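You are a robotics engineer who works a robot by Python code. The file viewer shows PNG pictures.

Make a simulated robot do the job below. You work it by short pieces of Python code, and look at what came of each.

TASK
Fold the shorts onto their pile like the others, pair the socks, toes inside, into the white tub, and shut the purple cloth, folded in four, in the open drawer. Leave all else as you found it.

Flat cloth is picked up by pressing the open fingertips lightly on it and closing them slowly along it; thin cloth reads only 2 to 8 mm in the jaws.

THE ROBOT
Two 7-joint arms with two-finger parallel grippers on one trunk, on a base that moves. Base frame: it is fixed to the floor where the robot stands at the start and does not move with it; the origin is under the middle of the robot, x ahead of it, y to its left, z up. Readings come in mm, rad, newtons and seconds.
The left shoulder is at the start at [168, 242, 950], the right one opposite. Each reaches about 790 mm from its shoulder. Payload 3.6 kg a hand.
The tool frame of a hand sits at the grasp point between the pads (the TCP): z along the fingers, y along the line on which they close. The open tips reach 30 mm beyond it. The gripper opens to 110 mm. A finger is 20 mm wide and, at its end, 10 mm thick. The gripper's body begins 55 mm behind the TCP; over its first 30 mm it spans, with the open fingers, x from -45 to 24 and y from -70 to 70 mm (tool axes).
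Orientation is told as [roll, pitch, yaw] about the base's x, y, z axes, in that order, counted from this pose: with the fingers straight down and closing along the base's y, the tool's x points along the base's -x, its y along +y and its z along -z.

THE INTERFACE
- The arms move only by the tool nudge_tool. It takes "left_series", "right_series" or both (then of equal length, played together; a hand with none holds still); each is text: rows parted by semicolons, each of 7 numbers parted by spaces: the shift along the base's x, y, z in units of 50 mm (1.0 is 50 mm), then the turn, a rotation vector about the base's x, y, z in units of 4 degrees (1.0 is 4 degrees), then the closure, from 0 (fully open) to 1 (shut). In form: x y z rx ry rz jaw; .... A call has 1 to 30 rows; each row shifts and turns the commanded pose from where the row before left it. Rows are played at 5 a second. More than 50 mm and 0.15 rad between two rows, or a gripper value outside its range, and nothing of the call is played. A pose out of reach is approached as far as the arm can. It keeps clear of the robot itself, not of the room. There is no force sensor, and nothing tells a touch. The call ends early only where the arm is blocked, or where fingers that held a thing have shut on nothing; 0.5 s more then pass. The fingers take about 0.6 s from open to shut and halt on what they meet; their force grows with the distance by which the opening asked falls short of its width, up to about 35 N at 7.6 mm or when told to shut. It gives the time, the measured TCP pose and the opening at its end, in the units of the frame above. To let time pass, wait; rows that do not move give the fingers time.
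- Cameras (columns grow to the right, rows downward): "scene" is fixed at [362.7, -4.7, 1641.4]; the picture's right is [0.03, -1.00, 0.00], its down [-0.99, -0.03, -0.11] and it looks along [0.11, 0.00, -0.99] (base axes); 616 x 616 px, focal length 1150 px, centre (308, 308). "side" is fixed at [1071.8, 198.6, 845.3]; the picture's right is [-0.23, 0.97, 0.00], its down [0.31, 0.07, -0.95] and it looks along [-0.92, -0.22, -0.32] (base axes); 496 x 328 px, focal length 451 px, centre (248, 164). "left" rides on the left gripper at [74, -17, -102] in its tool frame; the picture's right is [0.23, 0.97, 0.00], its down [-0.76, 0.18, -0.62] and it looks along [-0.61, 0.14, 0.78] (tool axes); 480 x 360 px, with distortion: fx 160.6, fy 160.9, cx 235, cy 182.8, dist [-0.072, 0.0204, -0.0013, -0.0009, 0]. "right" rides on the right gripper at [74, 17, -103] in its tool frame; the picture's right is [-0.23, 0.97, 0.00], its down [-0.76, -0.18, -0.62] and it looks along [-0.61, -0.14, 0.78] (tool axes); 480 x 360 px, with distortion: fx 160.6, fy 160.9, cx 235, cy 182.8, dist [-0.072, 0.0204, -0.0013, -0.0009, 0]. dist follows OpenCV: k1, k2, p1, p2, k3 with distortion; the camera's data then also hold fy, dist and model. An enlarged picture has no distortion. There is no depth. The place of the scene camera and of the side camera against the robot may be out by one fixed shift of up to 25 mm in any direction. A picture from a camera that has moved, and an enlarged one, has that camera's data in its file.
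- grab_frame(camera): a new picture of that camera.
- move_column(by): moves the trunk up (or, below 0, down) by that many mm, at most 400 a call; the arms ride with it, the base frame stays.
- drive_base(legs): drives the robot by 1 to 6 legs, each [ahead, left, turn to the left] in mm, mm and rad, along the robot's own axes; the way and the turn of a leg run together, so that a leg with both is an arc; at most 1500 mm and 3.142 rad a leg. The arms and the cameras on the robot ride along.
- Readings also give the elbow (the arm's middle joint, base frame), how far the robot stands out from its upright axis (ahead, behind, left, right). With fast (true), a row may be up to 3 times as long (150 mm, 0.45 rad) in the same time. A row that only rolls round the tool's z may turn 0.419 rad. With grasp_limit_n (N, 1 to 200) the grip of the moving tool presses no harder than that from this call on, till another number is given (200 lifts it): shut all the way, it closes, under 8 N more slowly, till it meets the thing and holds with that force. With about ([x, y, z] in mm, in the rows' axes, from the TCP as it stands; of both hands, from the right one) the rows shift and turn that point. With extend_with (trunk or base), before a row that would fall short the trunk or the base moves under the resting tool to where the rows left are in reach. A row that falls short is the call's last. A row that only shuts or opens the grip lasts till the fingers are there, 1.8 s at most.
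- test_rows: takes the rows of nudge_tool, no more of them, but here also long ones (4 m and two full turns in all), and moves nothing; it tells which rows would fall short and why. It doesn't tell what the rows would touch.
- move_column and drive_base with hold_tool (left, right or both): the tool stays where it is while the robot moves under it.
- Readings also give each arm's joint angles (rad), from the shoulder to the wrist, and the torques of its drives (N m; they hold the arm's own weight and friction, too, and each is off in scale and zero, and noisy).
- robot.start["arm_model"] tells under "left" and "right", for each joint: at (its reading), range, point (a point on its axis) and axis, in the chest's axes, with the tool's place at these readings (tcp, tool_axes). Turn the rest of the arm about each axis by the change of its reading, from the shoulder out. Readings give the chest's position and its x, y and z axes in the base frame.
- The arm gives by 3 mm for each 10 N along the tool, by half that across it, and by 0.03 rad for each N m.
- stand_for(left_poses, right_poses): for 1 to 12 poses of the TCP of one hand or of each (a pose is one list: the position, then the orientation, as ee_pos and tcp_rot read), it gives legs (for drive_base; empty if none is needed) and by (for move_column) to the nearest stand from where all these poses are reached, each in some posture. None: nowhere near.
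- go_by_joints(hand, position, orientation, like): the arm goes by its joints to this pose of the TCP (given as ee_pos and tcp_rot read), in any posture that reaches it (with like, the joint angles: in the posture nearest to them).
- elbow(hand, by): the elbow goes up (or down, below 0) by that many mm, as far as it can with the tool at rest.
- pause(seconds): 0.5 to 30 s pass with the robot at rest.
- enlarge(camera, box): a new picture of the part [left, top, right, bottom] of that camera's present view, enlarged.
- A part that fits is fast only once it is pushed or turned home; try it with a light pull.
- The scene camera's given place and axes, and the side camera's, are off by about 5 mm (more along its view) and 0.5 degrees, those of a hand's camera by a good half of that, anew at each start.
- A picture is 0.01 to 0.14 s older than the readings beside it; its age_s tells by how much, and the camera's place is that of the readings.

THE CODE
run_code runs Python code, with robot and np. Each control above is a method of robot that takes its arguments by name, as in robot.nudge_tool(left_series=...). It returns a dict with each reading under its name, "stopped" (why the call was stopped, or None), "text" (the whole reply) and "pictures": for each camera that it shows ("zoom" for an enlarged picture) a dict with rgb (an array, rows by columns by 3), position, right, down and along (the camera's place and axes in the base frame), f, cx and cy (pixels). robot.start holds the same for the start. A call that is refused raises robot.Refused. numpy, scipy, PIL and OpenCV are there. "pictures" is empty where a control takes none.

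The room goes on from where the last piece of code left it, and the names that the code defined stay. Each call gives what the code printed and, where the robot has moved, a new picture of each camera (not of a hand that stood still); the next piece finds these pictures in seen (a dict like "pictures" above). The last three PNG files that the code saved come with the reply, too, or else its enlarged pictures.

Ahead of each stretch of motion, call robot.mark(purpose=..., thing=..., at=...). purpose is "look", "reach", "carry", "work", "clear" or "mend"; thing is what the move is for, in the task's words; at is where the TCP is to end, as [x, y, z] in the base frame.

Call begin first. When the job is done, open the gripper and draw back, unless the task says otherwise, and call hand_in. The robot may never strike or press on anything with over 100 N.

Request:
begin()

```text
The code runs in /workdir/runs/start0.
time: 0.0
left_ee_pos: [516.2, 248.8, 675.0]
left_tcp_rot: [0.004, -0.007, 0.002]
left_finger_gap: 110.0
left_joint angles: [1.325, 0.927, -1.037, 2.073, 1.943, -2.135, 1.749]
left_joint torques: [10.62, 2.23, 7.0, 2.15, 0.15, 0.05, 0.08]
left_elbow: [339.1, 476.1, 831.9]
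right_ee_pos: [483.7, -156.6, 708.2]
right_tcp_rot: [0.002, -0.003, 0.005]
right_finger_gap: 110.0
right_joint angles: [1.833, 0.766, -1.566, 2.182, -2.335, 1.878, -2.33]
right_joint torques: [13.44, 0.94, 6.93, 2.13, -0.03, -0.18, -0.07]
right_elbow: [410.0, -436.9, 909.9]
trunk travel left (down, up): [-72.0, 691.0]
robot x, y, heading: [-0.3, 1.8, -0.001]
stands out: [570.0, 320.0, 550.0, 500.0]
chest position: [150.7, 0.1, 958.3]
chest axes: [[0.9088, 0.0, -0.4173], [0.0, 1.0, 0.0], [0.4173, 0.0, 0.9088]]
at 0 s; pictures: scene, right, left, side
```

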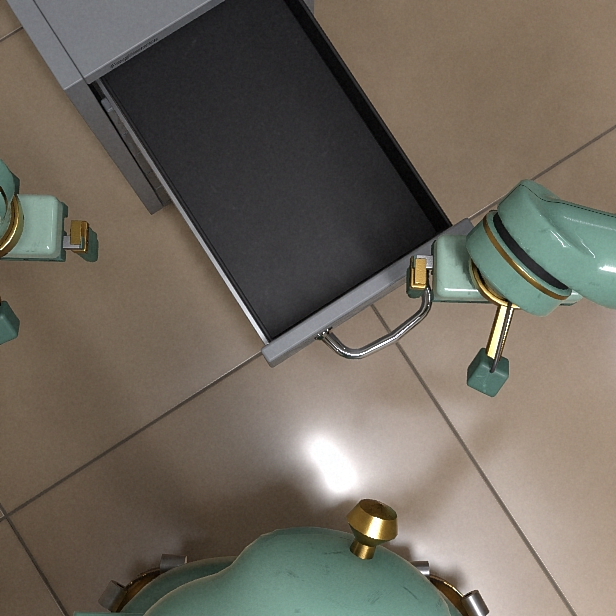

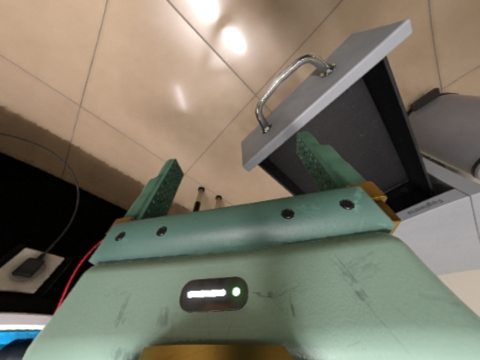

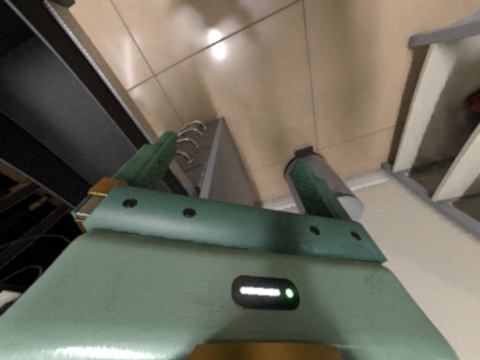

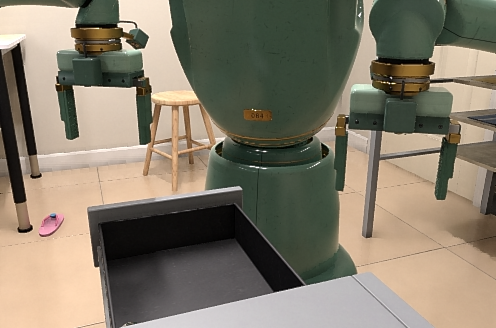

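```python
import json
print(robot.start.keys())
for k,v in robot.start.items():
    if k not in ('pictures','text'):
        print(k, v)
for c,p in robot.start['pictures'].items():
    print(c, {k:(v if k!='rgb' else v.shape) for k,v in p.items()})
print([m for m in dir(robot) if not m.startswith('_')])
from PIL import Image
for c in ['right','left','side']:
    im=Image.fromarray(robot.start['pictures'][c]['rgb']); im=im.resize((im.width*3,im.height*3),Image.LANCZOS); im.save(f'{c}_big.png')
```

```text
dict_keys(['stopped', 'text', 'time', 'left_ee_pos', 'left_tcp_rot', 'left_finger_gap', 'left_joint angles', 'left_joint torques', 'left_elbow', 'right_ee_pos', 'right_tcp_rot', 'right_finger_gap', 'right_joint angles', 'right_joint torques', 'right_elbow', 'trunk travel left (down, up)', 'robot x, y, heading', 'stands out', 'chest position', 'chest axes', 'pictures', 'arm_model'])
stopped None
time 0.0
left_ee_pos [516.2, 248.8, 675.0]
left_tcp_rot [0.004, -0.007, 0.002]
left_finger_gap 110.0
left_joint angles [1.325, 0.927, -1.037, 2.073, 1.943, -2.135, 1.749]
left_joint torques [10.62, 2.23, 7.0, 2.15, 0.15, 0.05, 0.08]
left_elbow [339.1, 476.1, 831.9]
right_ee_pos [483.7, -156.6, 708.2]
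right_tcp_rot [0.002, -0.003, 0.005]
right_finger_gap 110.0
right_joint angles [1.833, 0.766, -1.566, 2.182, -2.335, 1.878, -2.33]
right_joint torques [13.44, 0.94, 6.93, 2.13, -0.03, -0.18, -0.07]
right_elbow [410.0, -436.9, 909.9]
trunk travel left (down, up) [-72.0, 691.0]
robot x, y, heading [-0.3, 1.8, -0.001]
stands out [570.0, 320.0, 550.0, 500.0]
chest position [150.7, 0.1, 958.3]
chest axes [[0.9088, 0.0, -0.4173], [0.0, 1.0, 0.0], [0.4173, 0.0, 0.9088]]
arm_model {'left': {'at': [1.3247, 0.92729, -1.03673, 2.07328, 1.94308, -2.13506, 1.74917], 'range': [[-1.15192, 2.96706], [-0.40143, 2.56563], [-2.56563, 2.56563], [0.03491, 2.51327], [-2.86234, 2.86234], [-2.86234, 2.86234], [-3.00197, 3.00197]], 'point': [[19.2, 173.6, 0.0], [19.2, 241.7, 0.0], [73.6, 316.6, -13.6], [223.8, 476.2, -35.9], [287.9, 412.2, -2.2], [368.9, 248.1, 67.6], [392.2, 248.3, 17.8]], 'axis': [[0.0, -1.0, 0.0], [0.2428, 0.0, 0.9701], [-0.5821, -0.8, 0.1457], [0.1861, -0.3054, -0.9339], [-0.4134, 0.8379, -0.3564], [-0.9843, 0.1504, 0.0919], [-0.4242, -0.0041, 0.9056]], 'slides': [False, False, False, False, False, False, False], 'tcp': [449.5, 248.9, -104.4], 'tool_axes': [[-0.9056, -0.0014, -0.4242], [-0.003, 1.0, 0.0031], [0.4242, 0.0041, -0.9056]]}, 'right': {'at': [1.83329, 0.76637, -1.56521, 2.18201, -2.33525, 1.87745, -2.32914], 'range': [[-1.15192, 2.96706], [-0.40143, 2.56563], [-2.56563, 2.56563], [0.03491, 2.51327], [-2.86234, 2.86234], [-2.86234, 2.86234], [-3.00197, 3.00197]], 'point': [[19.2, -173.7, 0.0], [19.2, -241.7, 0.0], [84.3, -306.7, 17.6], [255.7, -437.1, 64.0], [297.1, -350.6, 75.7], [326.1, -157.1, 84.4], [349.2, -157.0, 34.5]], 'axis': [[0.0, -1.0, 0.0], [0.2603, 0.0, -0.9655], [0.6956, -0.6936, 0.1875], [-0.264, -0.004, 0.9645], [0.148, 0.988, 0.0447], [-0.3634, 0.5932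, -0.7184], [0.4207, 0.0021, -0.9072]], 'slides': [False, False, False, False, False, False, False], 'tcp': [406.0, -156.7, -88.0], 'tool_axes': [[-0.9072, -0.0055, -0.4207], [-0.0059, 1.0, -0.0004], [0.4207, 0.0021, -0.9072]]}}
scene {'position': array([ 362.7,   -4.7, 1641.4]), 'right': array([ 0.03  , -0.9996,  0.    ]), 'down': array([-0.9936, -0.0298, -0.1089]), 'along': array([ 0.1089,  0.0033, -0.9941]), 'f': 1149.5, 'cx': 308.0, 'cy': 308.0, 'age_s': 0.086, 'rgb': (616, 616, 3)}
right {'position': array([ 409.5, -139.9,  810.4]), 'right': array([0.2224, 0.975 , 0.0024]), 'down': array([ 0.7607, -0.1751,  0.625 ]), 'along': array([ 0.6098, -0.1371, -0.7806]), 'f': 160.6, 'cx': 235.0, 'cy': 182.8, 'fy': 160.9, 'dist': array([-0.072 ,  0.0204, -0.0013, -0.0009,  0.    ]), 'model': 'radial', 'age_s': 0.092, 'rgb': (360, 480, 3)}
left {'position': array([441.8, 231. , 776.3]), 'right': array([-0.2281,  0.9736,  0.0023]), 'down': array([0.7573, 0.176 , 0.6288]), 'along': array([ 0.6119,  0.1451, -0.7776]), 'f': 160.6, 'cx': 235.0, 'cy': 182.8, 'fy': 160.9, 'dist': array([-0.072 ,  0.0204, -0.0013, -0.0009,  0.    ]), 'model': 'radial', 'age_s': 0.067, 'rgb': (360, 480, 3)}
side {'position': array([1071.8,  198.6,  845.3]), 'right': array([-0.2345,  0.9721,  0.    ]), 'down': array([ 0.3077,  0.0742, -0.9486]), 'along': array([-0.9221, -0.2224, -0.3165]), 'f': 450.6, 'cx': 248.0, 'cy': 164.0, 'age_s': 0.09, 'rgb': (328, 496, 3)}
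['Refused', 'start']
at 0 s; pictures: right_big.png, left_big.png, side_big.png
```

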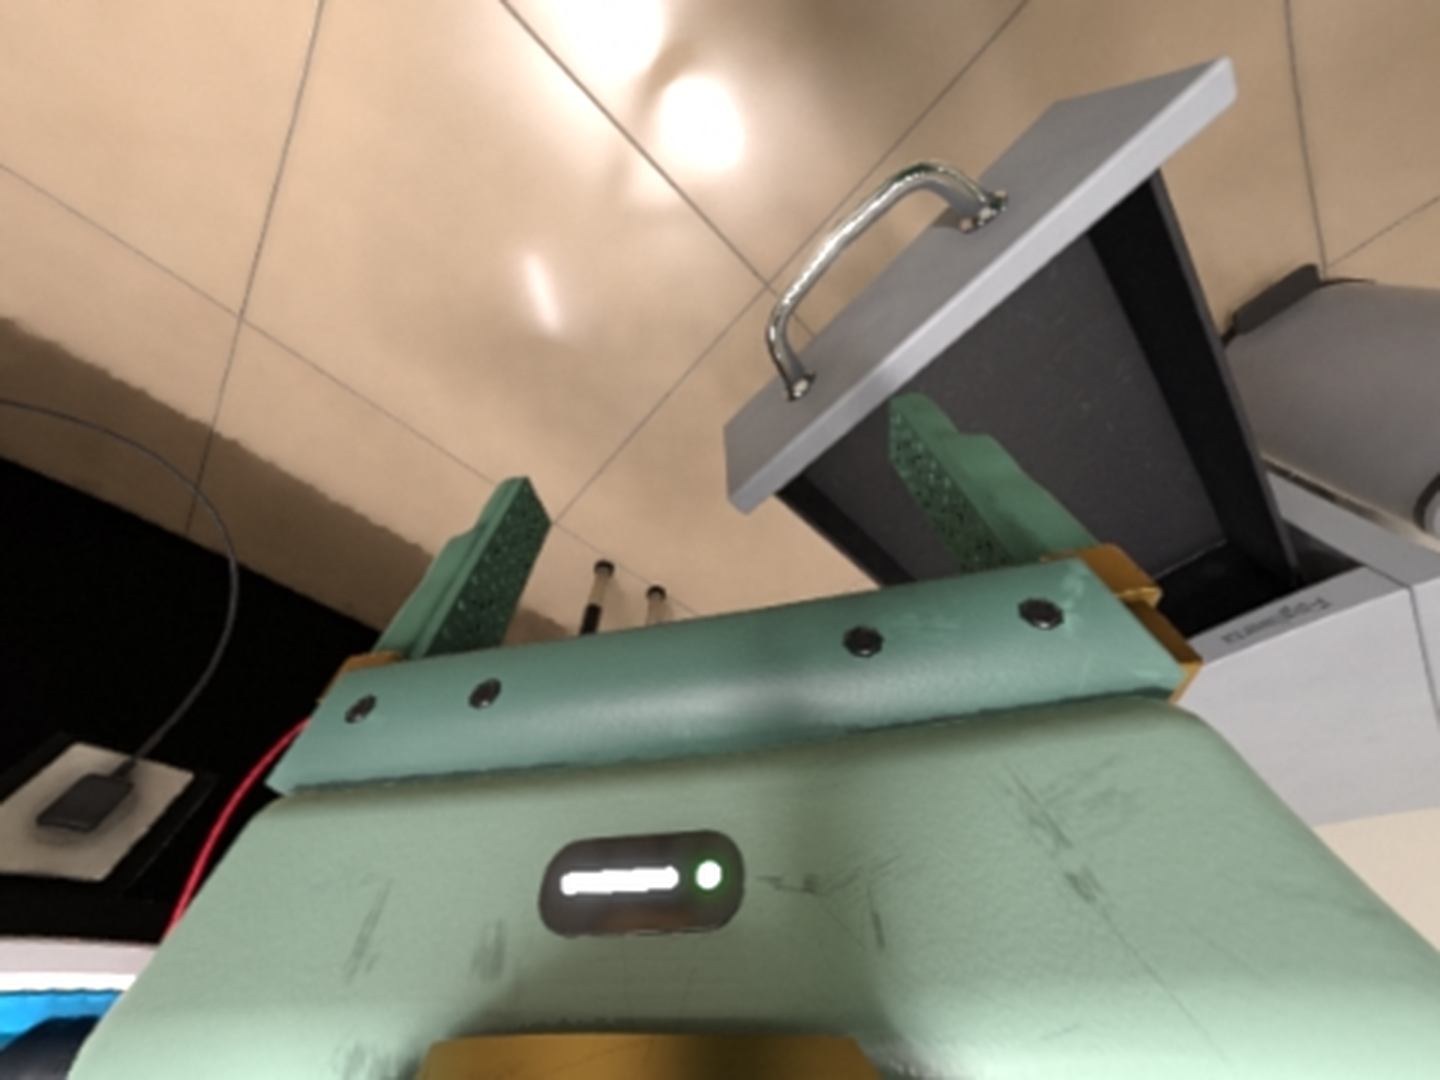

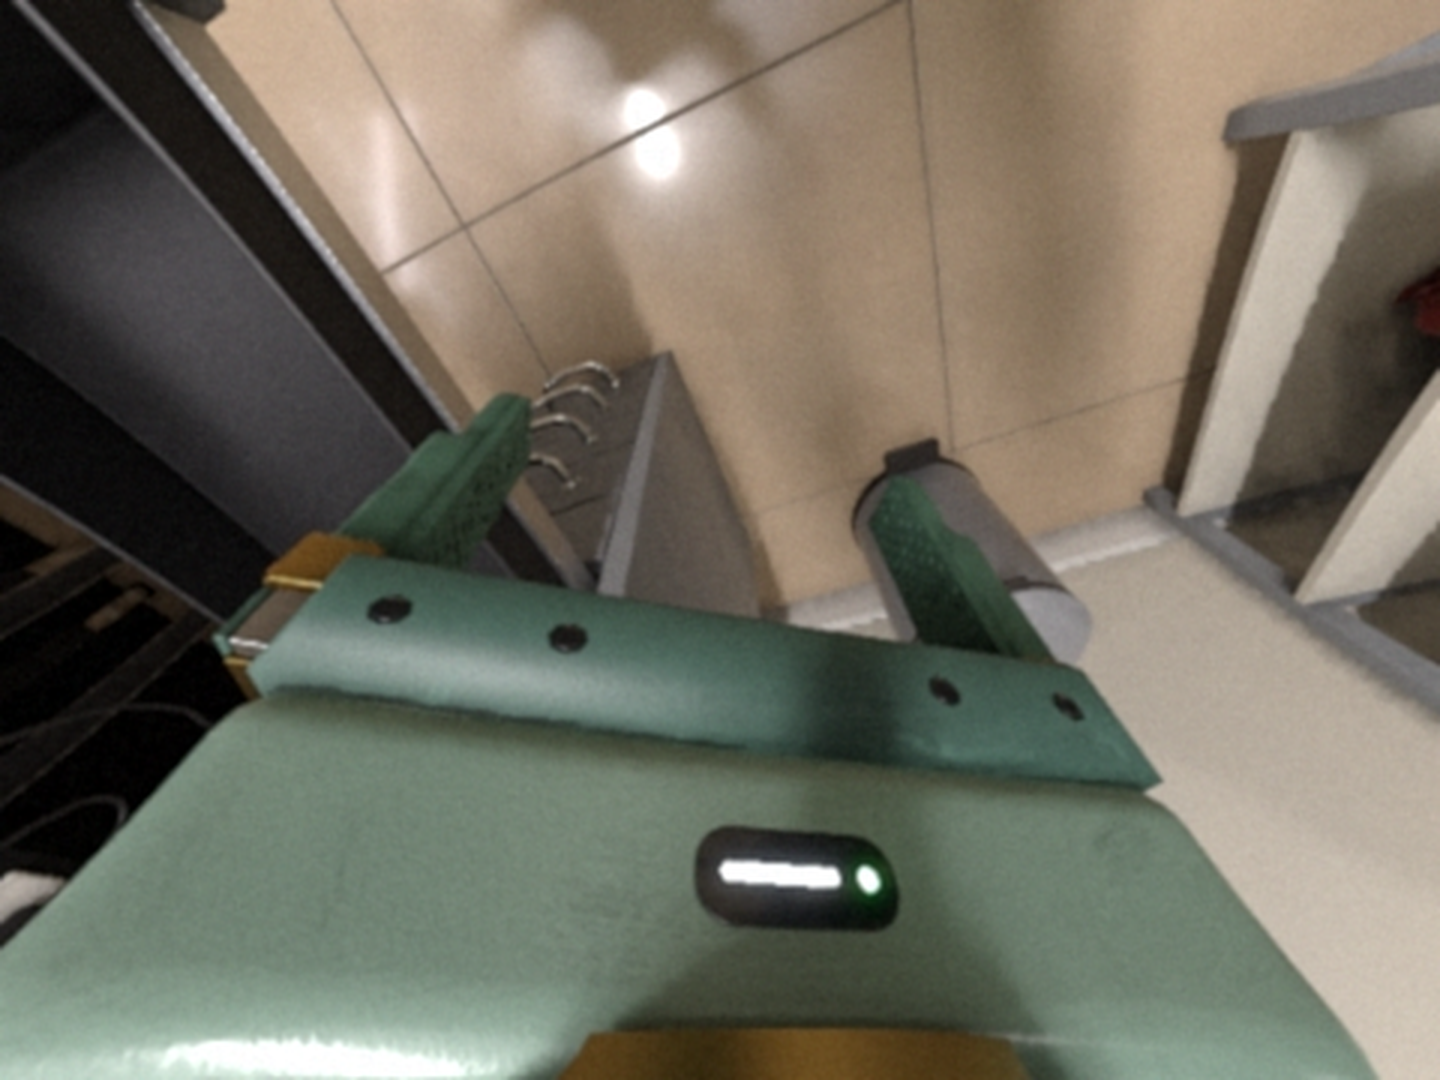

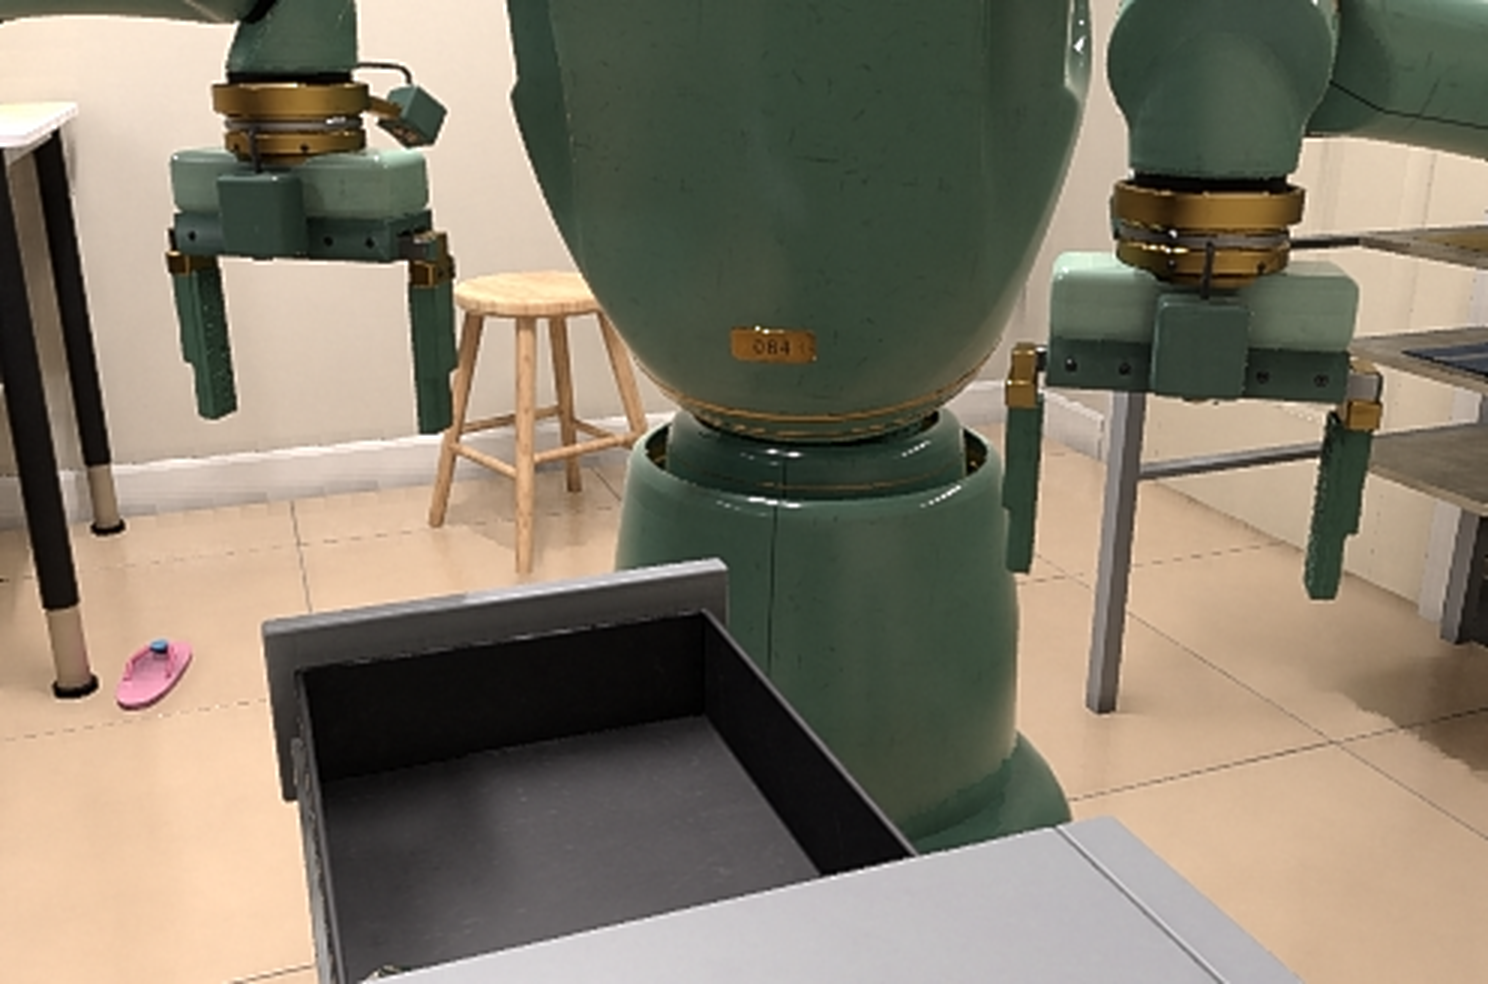

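```python
import numpy as np, cv2
from PIL import Image, ImageDraw
from scipy.spatial.transform import Rotation as Rot
np.set_printoptions(precision=1,suppress=True,linewidth=160)
def ray(p,u,v):
    if 'dist' in p and p.get('dist') is not None:
        K=np.array([[p['f'],0,p['cx']],[0,p.get('fy',p['f']),p['cy']],[0,0,1]])
        xy=cv2.undistortPointsIter(np.array([[[u,v]]],float),K,np.array(p['dist'],float),None,None,(3,100,1e-9))[0,0]
    else:
        xy=[(u-p['cx'])/p['f'],(v-p['cy'])/p['f']]
    d=np.array(p['along'])+xy[0]*np.array(p['right'])+xy[1]*np.array(p['down'])
    return np.array(p['position'],float),d/np.linalg.norm(d)
def onz(p,u,v,z):
    o,d=ray(p,u,v); return o+d*(z-o[2])/d[2]
def proj(p,X):
    X=np.atleast_2d(np.array(X,float))-np.array(p['position'])
    c=np.stack([X@np.array(p['right']),X@np.array(p['down']),X@np.array(p['along'])],1)
    x=c[:,0]/c[:,2]; y=c[:,1]/c[:,2]
    if 'dist' in p and p.get('dist') is not None:
        k1,k2,p1,p2,k3=p['dist']; r2=x*x+y*y; s=1+k1*r2+k2*r2**2+k3*r2**3
        x,y=x*s+2*p1*x*y+p2*(r2+2*x*x), y*s+p1*(r2+2*y*y)+2*p2*x*y
    return np.stack([p['cx']+p['f']*x,p['cy']+p.get('fy',p['f'])*y],1).squeeze()
def tri(*obs):
    A=np.zeros((3,3));b=np.zeros(3);rs=[]
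    for p,u,v in obs:
        o,d=ray(p,u,v);M=np.eye(3)-np.outer(d,d);A+=M;b+=M@o;rs.append((o,M))
    X=np.linalg.solve(A,b);return X,[round(float(np.linalg.norm(M@(X-o))),1) for o,M in rs]
S0=robot.start['pictures']
sd=S0['side'];sc=S0['scene'];rc=S0['right'];lc=S0['left']
print('legs',onz(sd,25,230,0),onz(sd,36,176,0))
print('slipper',onz(sd,51,225,0))
print('stool',onz(sd,174,190,0),onz(sd,145,175,0))
print('shelf leg',onz(sd,367,236,0))
print('rc legs',onz(rc,201,189,0),onz(rc,219,197,0))
print('shelf',onz(lc,409,43,0),onz(lc,384,165,0))
print('bin',onz(lc,303,152,0))
print('cab foot',onz(lc,223,118,0),onz(sc,152,213,0))
print('drawer front corners')
print(tri((sc,271,367),(sd,241,187),(rc,409,20)))
print(tri((sc,474,229),(sd,88,208),(rc,243,163)))
print('tile',onz(sc,0,517,0),onz(sc,372,305,0),onz(sc,616,127,0),onz(sc,575,616,0))
for k in [(25,35)]:
    for z in (720,750,780): print(onz(sd,*k,z))
```

```text
legs [ -340.6 -1086.9     0. ] [ -915.7 -1477.8     0. ]
slipper [ -406.2 -1012.3     0. ]
stool [-899.7 -661.6    0. ] [-1070.9  -903.4     0. ]
shelf leg [-616.5  282.     0. ]
rc legs [1043.4 -515.6    0. ] [1140.9 -418.9   -0. ]
shelf [241.8 865.6   0. ] [ 717.4 1218.6    0. ]
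bin [758.6 688.6   0. ]
cab foot [682.9 231.1   0. ] [674.2 230.9   0. ]
drawer front corners
(array([421.3,  33.3, 586.9]), [2.6, 4.9, 6.9])
(array([ 554.7, -157. ,  582. ]), [4.3, 3.0, 4.1])
tile [233.5 425.5   0. ] [549.6 -91.    0. ] [ 822.  -441.3    0. ] [ 121.5 -384.6    0. ]
[-1421.7 -1822.5   720. ]
[ -824.7 -1338.6   750. ]
[-227.7 -854.7  780. ]
at 0 s; pictures: none, as the robot has not moved
```

```python
robot.mark(purpose="reach",thing="shorts on the table",at=[484,-157,1008])
r=robot.move_column(by=300)
print(r['text'])
for c in ['scene','side']:
    p=robot.grab_frame(camera=c)['pictures'][c]
    print(c,{k:(v if k!='rgb' else v.shape) for k,v in p.items()})
```

```text
time: 4.1
left_ee_pos: [516.6, 248.7, 974.2]
left_tcp_rot: [0.005, -0.007, 0.002]
left_finger_gap: 110.0
left_joint angles: [1.333, 0.74, -1.375, 1.543, 1.913, -1.859, 1.377]
left_joint torques: [14.64, 1.03, 7.8, 1.59, 0.24, -0.03, 0.11]
left_elbow: [290.9, 431.0, 1182.0]
right_ee_pos: [484.1, -156.7, 1007.3]
right_tcp_rot: [0.0, -0.005, 0.007]
right_finger_gap: 110.0
right_joint angles: [1.733, 0.586, -1.857, 1.691, -2.007, 1.569, -2.519]
right_joint torques: [17.42, 0.48, 7.99, 1.39, -0.07, -0.11, -0.02]
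right_elbow: [328.0, -391.1, 1269.1]
trunk travel left (down, up): [-372.0, 391.0]
robot x, y, heading: [-0.3, 1.8, -0.001]
stands out: [570.0, 320.0, 500.0, 460.0]
chest position: [33.4, -0.0, 1258.4]
chest axes: [[0.9958, 0.0, -0.0916], [0.0, 1.0, 0.0], [0.0916, 0.0, 0.9958]]
scene {'position': array([ 362.7,   -4.7, 1641.4]), 'right': array([ 0., -1.,  0.]), 'down': array([-1. , -0. , -0.1]), 'along': array([ 0.1,  0. , -1. ]), 'f': 1149.5, 'cx': 308.0, 'cy': 308.0, 'age_s': 0.067, 'rgb': (616, 616, 3)}
side {'position': array([1071.8,  198.6,  845.3]), 'right': array([-0.2,  1. ,  0. ]), 'down': array([ 0.3,  0.1, -0.9]), 'along': array([-0.9, -0.2, -0.3]), 'f': 450.6, 'cx': 248.0, 'cy': 164.0, 'age_s': 0.07, 'rgb': (328, 496, 3)}
at 4 s; pictures: scene, right, left, side
```

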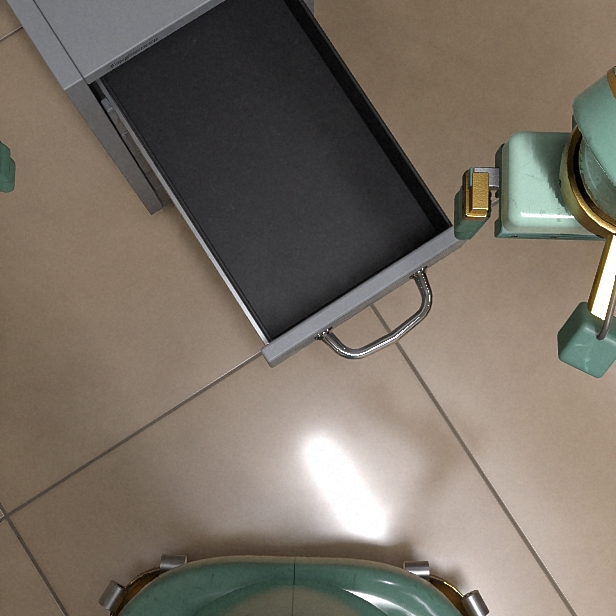

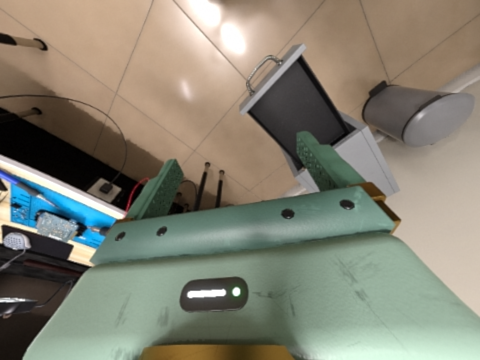

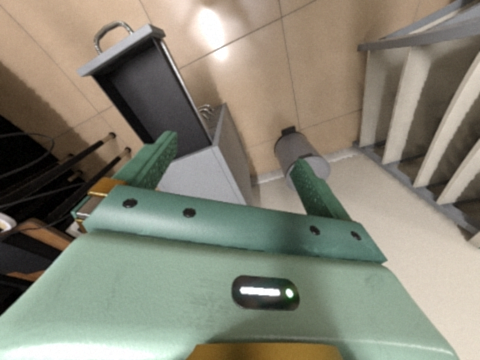

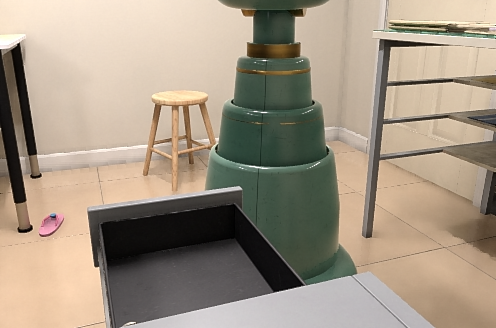

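```python
def save(p,name,scale=1):
    im=Image.fromarray(p['rgb'])
    if scale!=1: im=im.resize((int(im.width*scale),int(im.height*scale)),Image.LANCZOS)
    im.save(name)
def zoom(cam,box,name=None):
    p=robot.enlarge(camera=cam,box=list(box))['pictures']['zoom']
    if name: save(p,name)
    return p
z1=zoom('side',[346,0,496,150],'z1.png')
z2=zoom('left',[330,0,480,260],'z2.png')
z3=zoom('right',[0,130,180,330],'z3.png')
print(z1['rgb'].shape,z2['rgb'].shape)
S1=dict(seen)
```

```text
(328, 496, 3) (358, 480, 3)
at 4 s; pictures: z1.png, z2.png, z3.png
```

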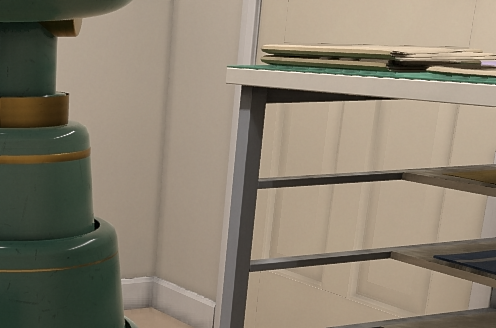

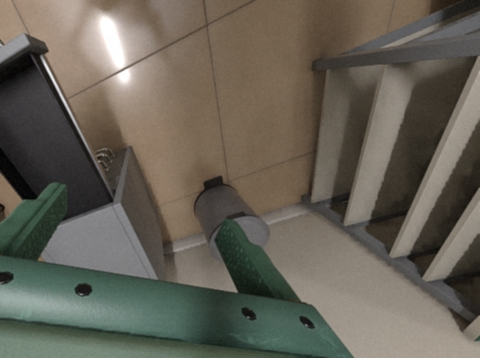

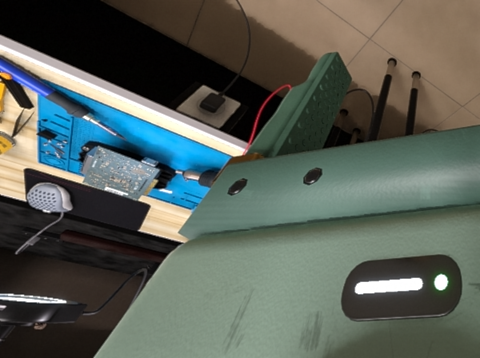

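```python
robot.mark(purpose="reach",thing="shorts on the table",at=[-490,300,975])
r=robot.drive_base(legs=[[0,0,1.15]])
print(r['text'])
for c in ['scene','side']:
    p=robot.grab_frame(camera=c)['pictures'][c]
    print(c,{k:(np.round(v,3).tolist() if k!='rgb' else v.shape) for k,v in p.items()})
```

```text
time: 7.2
left_ee_pos: [-6.1, 573.2, 975.6]
left_tcp_rot: [0.004, -0.009, 1.135]
left_finger_gap: 110.0
left_joint angles: [1.335, 0.742, -1.375, 1.546, 1.915, -1.859, 1.377]
left_joint torques: [14.7, 0.14, 7.55, 1.33, 0.16, 0.0, 0.15]
left_elbow: [-266.8, 445.9, 1183.2]
right_ee_pos: [347.1, 371.8, 1008.6]
right_tcp_rot: [0.0, -0.006, 1.138]
right_finger_gap: 110.0
right_joint angles: [1.735, 0.586, -1.857, 1.693, -2.007, 1.571, -2.519]
right_joint torques: [16.65, 0.28, 7.79, 1.05, -0.1, -0.24, -0.04]
right_elbow: [493.0, 131.0, 1269.0]
trunk travel left (down, up): [-372.0, 391.0]
robot x, y, heading: [-3.5, 0.8, 1.133]
stands out: [570.0, 310.0, 500.0, 460.0]
chest position: [14.1, 30.1, 1258.4]
chest axes: [[0.423, 0.9015, -0.0912], [-0.9053, 0.4247, -0.0003], [0.0385, 0.0827, 0.9958]]
scene {'position': [362.7, -4.7, 1641.4], 'right': [0.03, -1.0, 0.0], 'down': [-0.994, -0.03, -0.109], 'along': [0.109, 0.003, -0.994], 'f': 1149.5, 'cx': 308.0, 'cy': 308.0, 'age_s': 0.067, 'rgb': (616, 616, 3)}
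side {'position': [1071.8, 198.6, 845.3], 'right': [-0.234, 0.972, 0.0], 'down': [0.308, 0.074, -0.949], 'along': [-0.922, -0.222, -0.316], 'f': 450.6, 'cx': 248.0, 'cy': 164.0, 'age_s': 0.07, 'rgb': (328, 496, 3)}
at 7 s; pictures: scene, right, left, side
```

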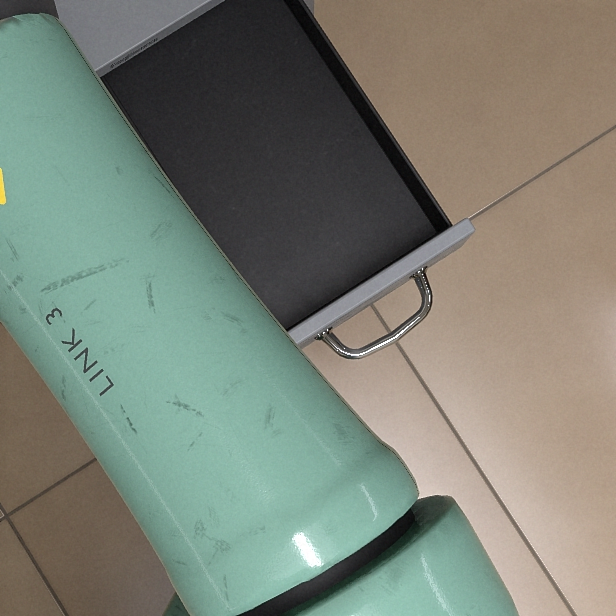

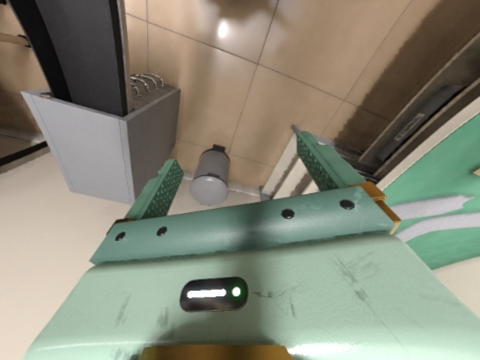

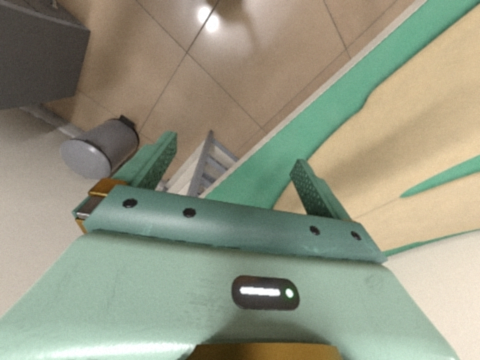

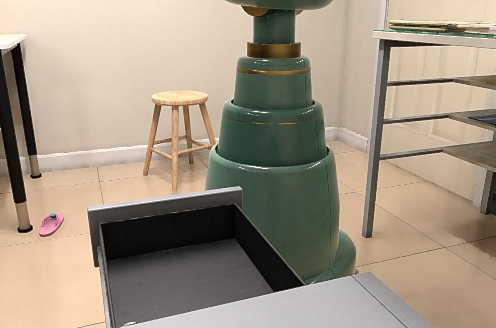

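```python
S2=dict(seen)
TH=np.radians(34.3)
U=np.array([np.cos(TH),np.sin(TH),0]);V=np.array([-np.sin(TH),np.cos(TH),0]);Z=np.array([0,0,1.])
def uv(X): X=np.array(X,float); return np.array([X@U,X@V,X[2]])
def xyz(a): return a[0]*U+a[1]*V+a[2]*Z
def ortho(p,z,ur,vr,s=1.0,grid=50,name=None):
    us=np.arange(ur[0],ur[1],1/s);vs=np.arange(vr[1],vr[0],-1/s)
    UU,VV=np.meshgrid(us,vs)
    X=UU[...,None]*U+VV[...,None]*V+z*Z
    Xf=X.reshape(-1,3)
    px=proj(p,Xf).reshape(len(vs),len(us),2).astype(np.float32)
    d=(Xf-p['position']);dep=(d@p['along']);bad=(dep/np.linalg.norm(d,axis=1)<0.35).reshape(len(vs),len(us))
    px[bad]=-10
    im=cv2.remap(p['rgb'],px[...,0],px[...,1],cv2.INTER_CUBIC)
    if name:
        I=Image.fromarray(im);gridon(I,ur,vr,s,grid);I.save(name)
    return im
def gridon(I,ur,vr,s,grid):
    if not grid: return
    D=ImageDraw.Draw(I,'RGBA')
    for u in np.arange(np.ceil(ur[0]/grid)*grid,ur[1],grid):
        x=(u-ur[0])*s;D.line([x,0,x,I.height],fill=(0,0,255,45));D.text((x+2,2),str(int(u)),fill=(255,0,0,255))
    for v in np.arange(np.ceil(vr[0]/grid)*grid,vr[1],grid):
        y=(vr[1]-v)*s;D.line([0,y,I.width,y],fill=(0,0,255,45));D.text((2,y+1),str(int(v)),fill=(255,0,0,255))
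print(uv(onz(sd,367,236,0)))
o,d=ray(sd,373,32)
for v in (540,560,580): 
    t=(v-o@V)/(d@V);print(uv(o+t*d))
ortho(S2['left'],770,(-500,1000),(300,1400),0.8,100,'a.png')
ortho(S2['right'],770,(-500,1000),(300,1400),0.8,100,'b.png')
z=zoom('right',[330,100,480,300],'c.png')
```

```text
[-350.4  580.4    0. ]
[-368.5  540.   785.1]
[-396.4  560.   783.8]
[-424.3  580.   782.6]
at 7 s; pictures: a.png, b.png, c.png
```

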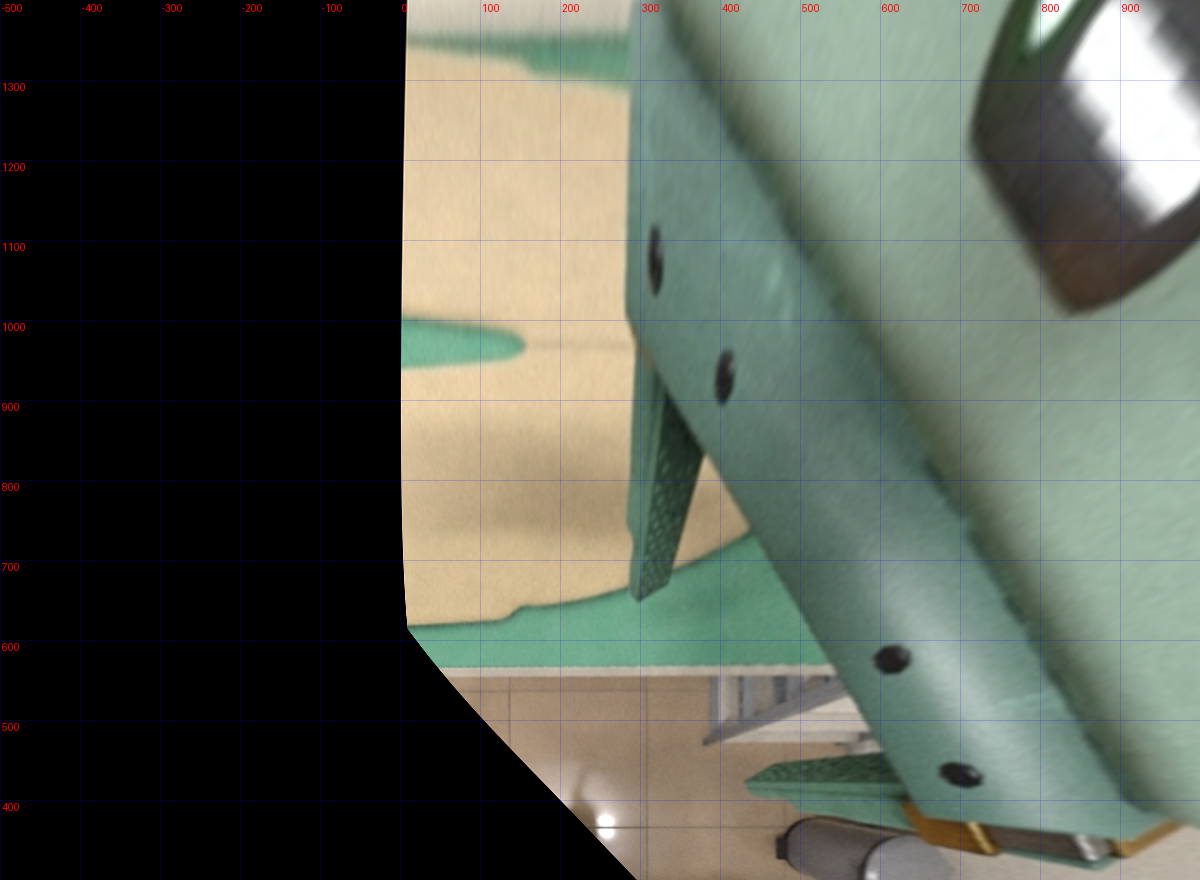

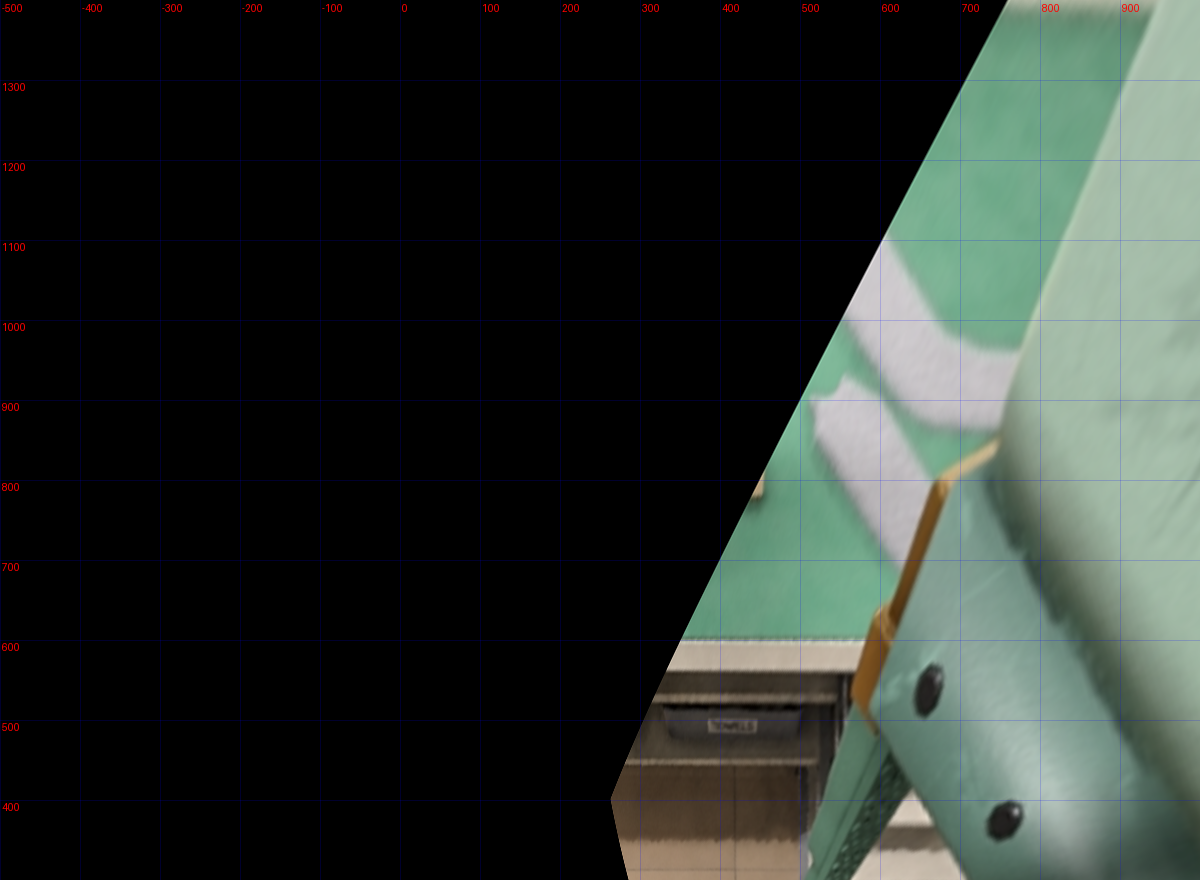

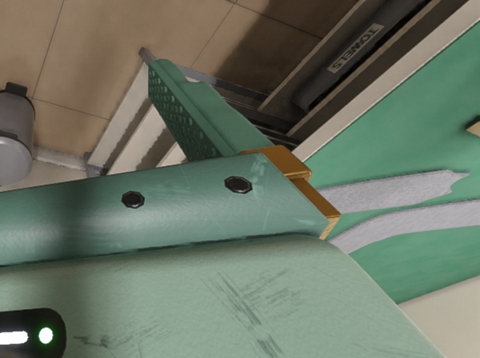

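```python
robot.mark(purpose="reach",thing="shorts on the table",at=[-495,287,975])
r=robot.drive_base(legs=[[0,0,float(TH+np.pi/2-1.133)]])
print(r['text'])
```

```text
time: 10.3
left_ee_pos: [-489.9, 297.0, 975.8]
left_tcp_rot: [0.003, -0.007, 2.151]
left_finger_gap: 110.0
left_joint angles: [1.335, 0.742, -1.375, 1.546, 1.915, -1.859, 1.377]
left_joint torques: [14.71, 0.56, 7.3, 1.28, 0.12, -0.04, 0.15]
left_elbow: [-519.8, 7.9, 1183.0]
right_ee_pos: [-132.4, 491.3, 1008.2]
right_tcp_rot: [0.0, -0.005, 2.153]
right_finger_gap: 110.0
right_joint angles: [1.735, 0.588, -1.855, 1.693, -2.007, 1.571, -2.519]
right_joint torques: [16.05, 0.2, 7.89, 1.22, -0.11, -0.27, -0.09]
right_elbow: [149.1, 488.1, 1269.1]
trunk travel left (down, up): [-372.0, 391.0]
robot x, y, heading: [2.5, 2.3, 2.145]
stands out: [570.0, 320.0, 500.0, 460.0]
chest position: [-17.7, 28.1, 1258.5]
chest axes: [[-0.5434, 0.8345, -0.0912], [-0.838, -0.5457, 0.0002], [-0.0496, 0.0766, 0.9958]]
at 10 s; pictures: scene, right, left, side
```

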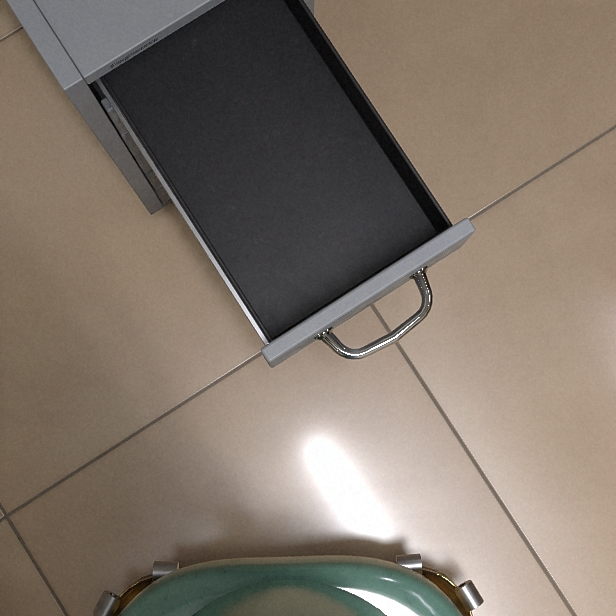

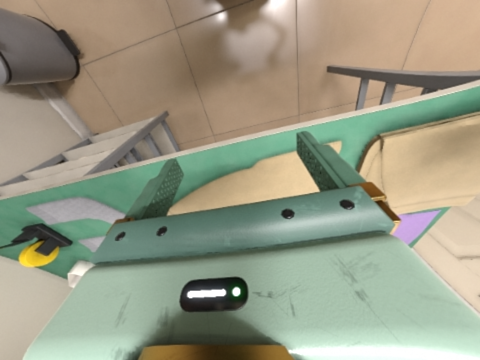

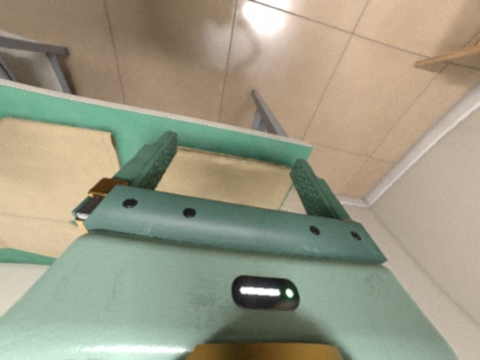

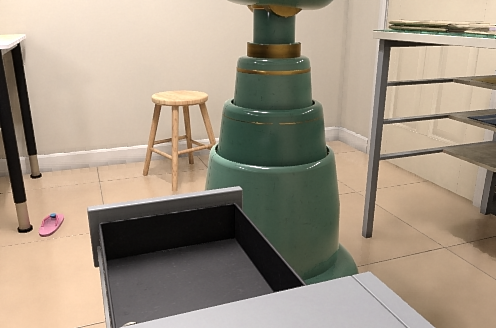

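```python
S3=dict(seen)
R0=np.array([[-1,0,0],[0,1,0],[0,0,-1.]])
def Rof(rpy): return Rot.from_euler('xyz',rpy).as_matrix()@R0
def rpyof(R): return Rot.from_matrix(R@R0.T).as_euler('xyz')
def Rax(ax,deg): return Rot.from_rotvec(np.array(ax,float)/np.linalg.norm(ax)*np.radians(deg)).as_matrix()
def ori(yaw=0,fwd=0,right=0):
    # yaw: deg from facing +v (ccw); then fingers lean toward +v by fwd deg and toward +u by right deg (room axes)
    R=Rax(Z,np.degrees(TH)+90+yaw)@R0
    w=U*fwd-V*right
    if np.linalg.norm(w)>0: R=Rax(w,np.linalg.norm(w))@R
    return R
ST={}
JAW={'left':0.,'right':0.}
def upd(r):
    global last
    last=r
    for h in ('left','right'):
        if h+'_ee_pos' in r: ST[h]=(np.array(r[h+'_ee_pos'],float),Rof(r[h+'_tcp_rot']))
    return r
def show(r=None):
    r=r or last
    print('t',r['time'],'stopped',r['stopped'])
    for h in ('left','right'):
        p,R=ST[h];print(h,uv(p),'z-ax',np.round(uv(R[:,2]),2).tolist(),'y-ax',np.round(uv(R[:,1]),2).tolist(),'gap',r[h+'_finger_gap'],'elbow',uv(r[h+'_elbow']),'q',r[h+'_joint angles'])
    b=r['robot x, y, heading'];print('base',uv([b[0],b[1],0])[:2],'hd',round(np.degrees(b[2]-TH)-90,1),'chest',uv(r['chest position']),'trunk',r['trunk travel left (down, up)'],'out',r['stands out'])
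upd(r)
def interp(h,wps,start=None):
    # wps: list of (pos_uvz or None, R or None, jaw or None, nrows)
    p,R=start or ST[h];j=JAW[h];out=[]
    for P,Q,J,n in wps:
        P=p if P is None else xyz(P);Q=R if Q is None else Q;J=j if J is None else J
        rv=Rot.from_matrix(Q@R.T).as_rotvec()
        for i in range(1,n+1):
            out.append((p+(P-p)*i/n,Rot.from_rotvec(rv*i/n).as_matrix()@R,j+(J-j)*i/n))
        p,R,j=P,Q,J
    return out
def torows(h,poses,start=None):
    p,R=start or ST[h];rows=[]
    for P,Q,J in poses:
        d=(P-p)/50;w=np.degrees(Rot.from_matrix(Q@R.T).as_rotvec())/4
        rows.append(' '.join(f'{x:.4f}' for x in [*d,*w,min(1,max(0,J))]));p,R=P,Q
    return rows
def build(L,Rr):
    kw={};po={}
    for h,w in (('left',L),('right',Rr)):
        if w is not None: po[h]=interp(h,w)
    n=max(len(x) for x in po.values())
    for h in po:
        po[h]+= [po[h][-1]]*(n-len(po[h]))
        kw[h+'_series']='; '.join(torows(h,po[h]))
    return kw,po
def test(L=None,R=None):
    kw,po=build(L,R);t=robot.test_rows(**kw);print(t['text']);return t
def go(L=None,R=None,quiet=False,**k):
    kw,po=build(L,R)
    r=upd(robot.nudge_tool(**kw,**k))
    for h in po: JAW[h]=po[h][-1][2]
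    if not quiet or r['stopped']: show()
    return r
show()
L=[((-220,580,1230),ori(0,25),0,8)];Rr=[((260,580,1230),ori(0,25),0,8)]
test(L,Rr)
```

```text
t 10.3 stopped None
left [-237.3  521.4  975.8] z-ax [-0.0, 0.01, -1.0] y-ax [-1.0, 0.02, 0.0] gap 110.0 elbow [-425.   299.4 1183. ] q [1.335, 0.742, -1.375, 1.546, 1.915, -1.859, 1.377]
right [ 167.5  480.5 1008.2] z-ax [0.0, 0.0, -1.0] y-ax [-1.0, 0.02, 0.0] gap 110.0 elbow [ 398.2  319.2 1269.1] q [1.735, 0.588, -1.855, 1.693, -2.007, 1.571, -2.519]
base [3.4 0.5] hd -1.4 chest [   1.2   33.2 1258.5] trunk [-372.0, 391.0] out [570.0, 320.0, 500.0, 460.0]
every row is in reach
at 10 s; pictures: scene, side
```

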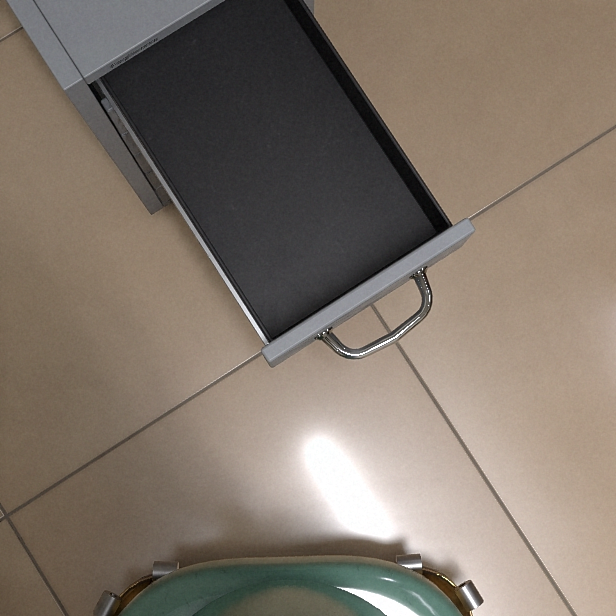

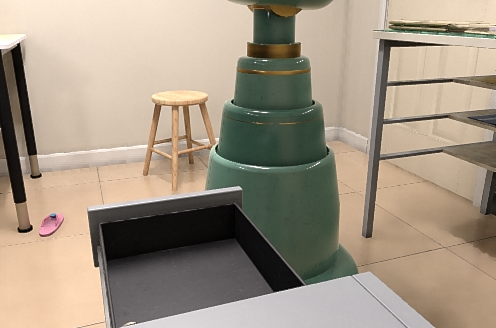

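```python
robot.mark(purpose="look",thing="laundry on the table",at=xyz((260,620,1230)).tolist())
go([((-200,620,1230),ori(0,21),0,7)],[((280,620,1230),ori(0,21),0,7)]);
```

```text
t 13.5 stopped None
left [-200.1  618.5 1230.4] z-ax [0.0, 0.36, -0.93] y-ax [-1.0, 0.0, -0.0] gap 110.0 elbow [-369.5  340.4 1301.8] q [1.794, 0.536, -1.278, 1.283, 2.019, -2.066, 1.422]
right [ 280.6  617.9 1231.1] z-ax [0.01, 0.37, -0.93] y-ax [-1.0, 0.01, -0.0] gap 110.0 elbow [ 397.1  282.2 1396.1] q [2.246, 0.576, -2.107, 1.237, -1.677, 1.463, -3.011]
base [3.4 0.5] hd -1.5 chest [   0.6   33.5 1257.9] trunk [-372.0, 391.0] out [650.0, 320.0, 450.0, 470.0]
at 14 s; pictures: scene, right, left, side
```

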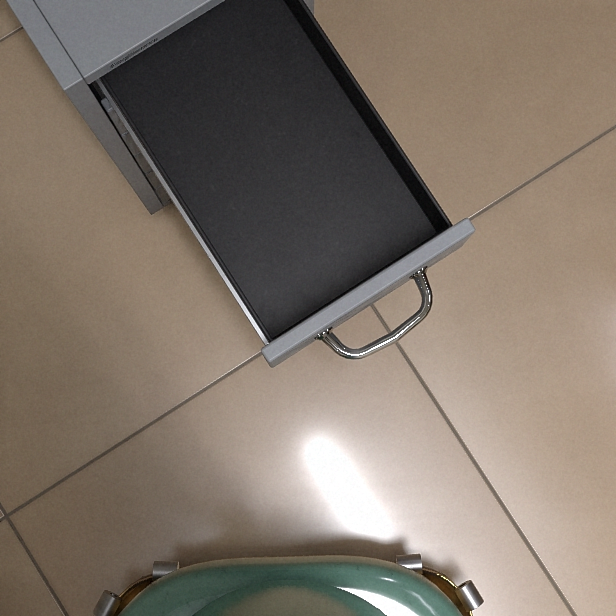

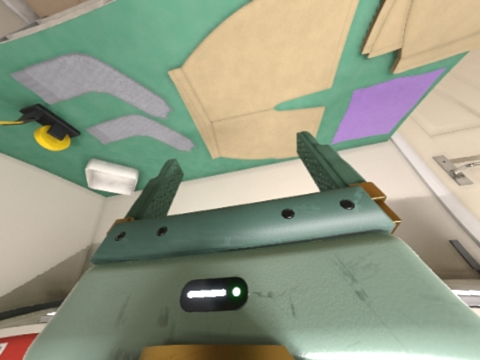

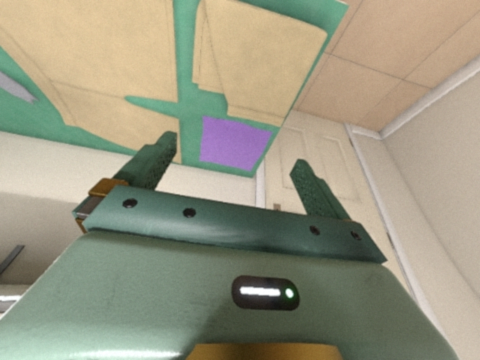

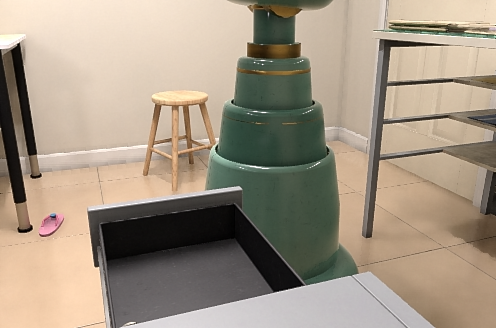

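```python
S4=dict(seen)
def tiles(cam,region=(0,0,480,210),w=120,h=90,ov=0.8):
    T=[]
    xs=np.linspace(region[0],region[2]-w,max(1,int(np.ceil((region[2]-region[0]-w)/(w*ov)))+1))
    ys=np.linspace(region[1],region[3]-h,max(1,int(np.ceil((region[3]-region[1]-h)/(h*ov)))+1))
    for y in ys:
        for x in xs:
            T.append(zoom(cam,[int(x),int(y),int(x+w),int(y+h)]))
    return T
def mosaic(T,z,ur,vr,s=1.0,grid=50,name=None):
    us=np.arange(ur[0],ur[1],1/s);vs=np.arange(vr[1],vr[0],-1/s)
    UU,VV=np.meshgrid(us,vs)
    Xf=(UU[...,None]*U+VV[...,None]*V+z*Z).reshape(-1,3)
    acc=np.zeros((len(vs),len(us),3));W=np.zeros((len(vs),len(us)))
    for p in T:
        px=proj(p,Xf).reshape(len(vs),len(us),2).astype(np.float32)
        dep=((Xf-p['position'])@p['along']).reshape(W.shape)
        H_,W_=p['rgb'].shape[:2]
        w=np.clip(np.minimum(np.minimum(px[...,0],W_-1-px[...,0]),np.minimum(px[...,1],H_-1-px[...,1])),0,60)*(dep>0)
        w=w**2*p['f']**2
        if w.max()==0: continue
        im=cv2.remap(p['rgb'],px[...,0]-0.5,px[...,1]-0.5,cv2.INTER_LINEAR)
        acc+=im*w[...,None];W+=w
    im=(acc/np.maximum(W,1e-9)[...,None]).astype(np.uint8)
    if name:
        I=Image.fromarray(im);gridon(I,ur,vr,s,grid);I.save(name)
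    return im
import time
t=time.time()
TL4=tiles('left',(0,0,380,190));TR4=tiles('right',(0,0,480,210))
print(time.time()-t,len(TL4),len(TR4),[round(p['f']) for p in TR4])
Lc,Rc=S4['left'],S4['right']
for a,b in [((203,117),(354,91)),((271,129),(446,68)),((252,168),(389,133)),((199,161),(333,142)),((125,98),(274,107))]:
    X,e=tri((Lc,*a),(Rc,*b));print(uv(X),e)
mosaic(TL4,795,(-500,700),(500,1400),1.2,50,'a.png');mosaic(TR4,795,(-100,1400),(500,1400),1.0,50,'b.png');
```

```text
20.82387399673462 12 15 [593, 582, 579, 580, 590, 600, 593, 605, 590, 599, 598, 604, 629, 595, 599]
[-108.6  901.9  810. ] [5.8, 5.8]
[-360.   888.   817.9] [1.5, 1.5]
[-371.6 1165.1  803.3] [4.0, 4.0]
[-103.  1145.1  822.3] [9.4, 9.4]
[164.2 896.3 805.2] [5.8, 5.8]
at 14 s; pictures: a.png, b.png
```

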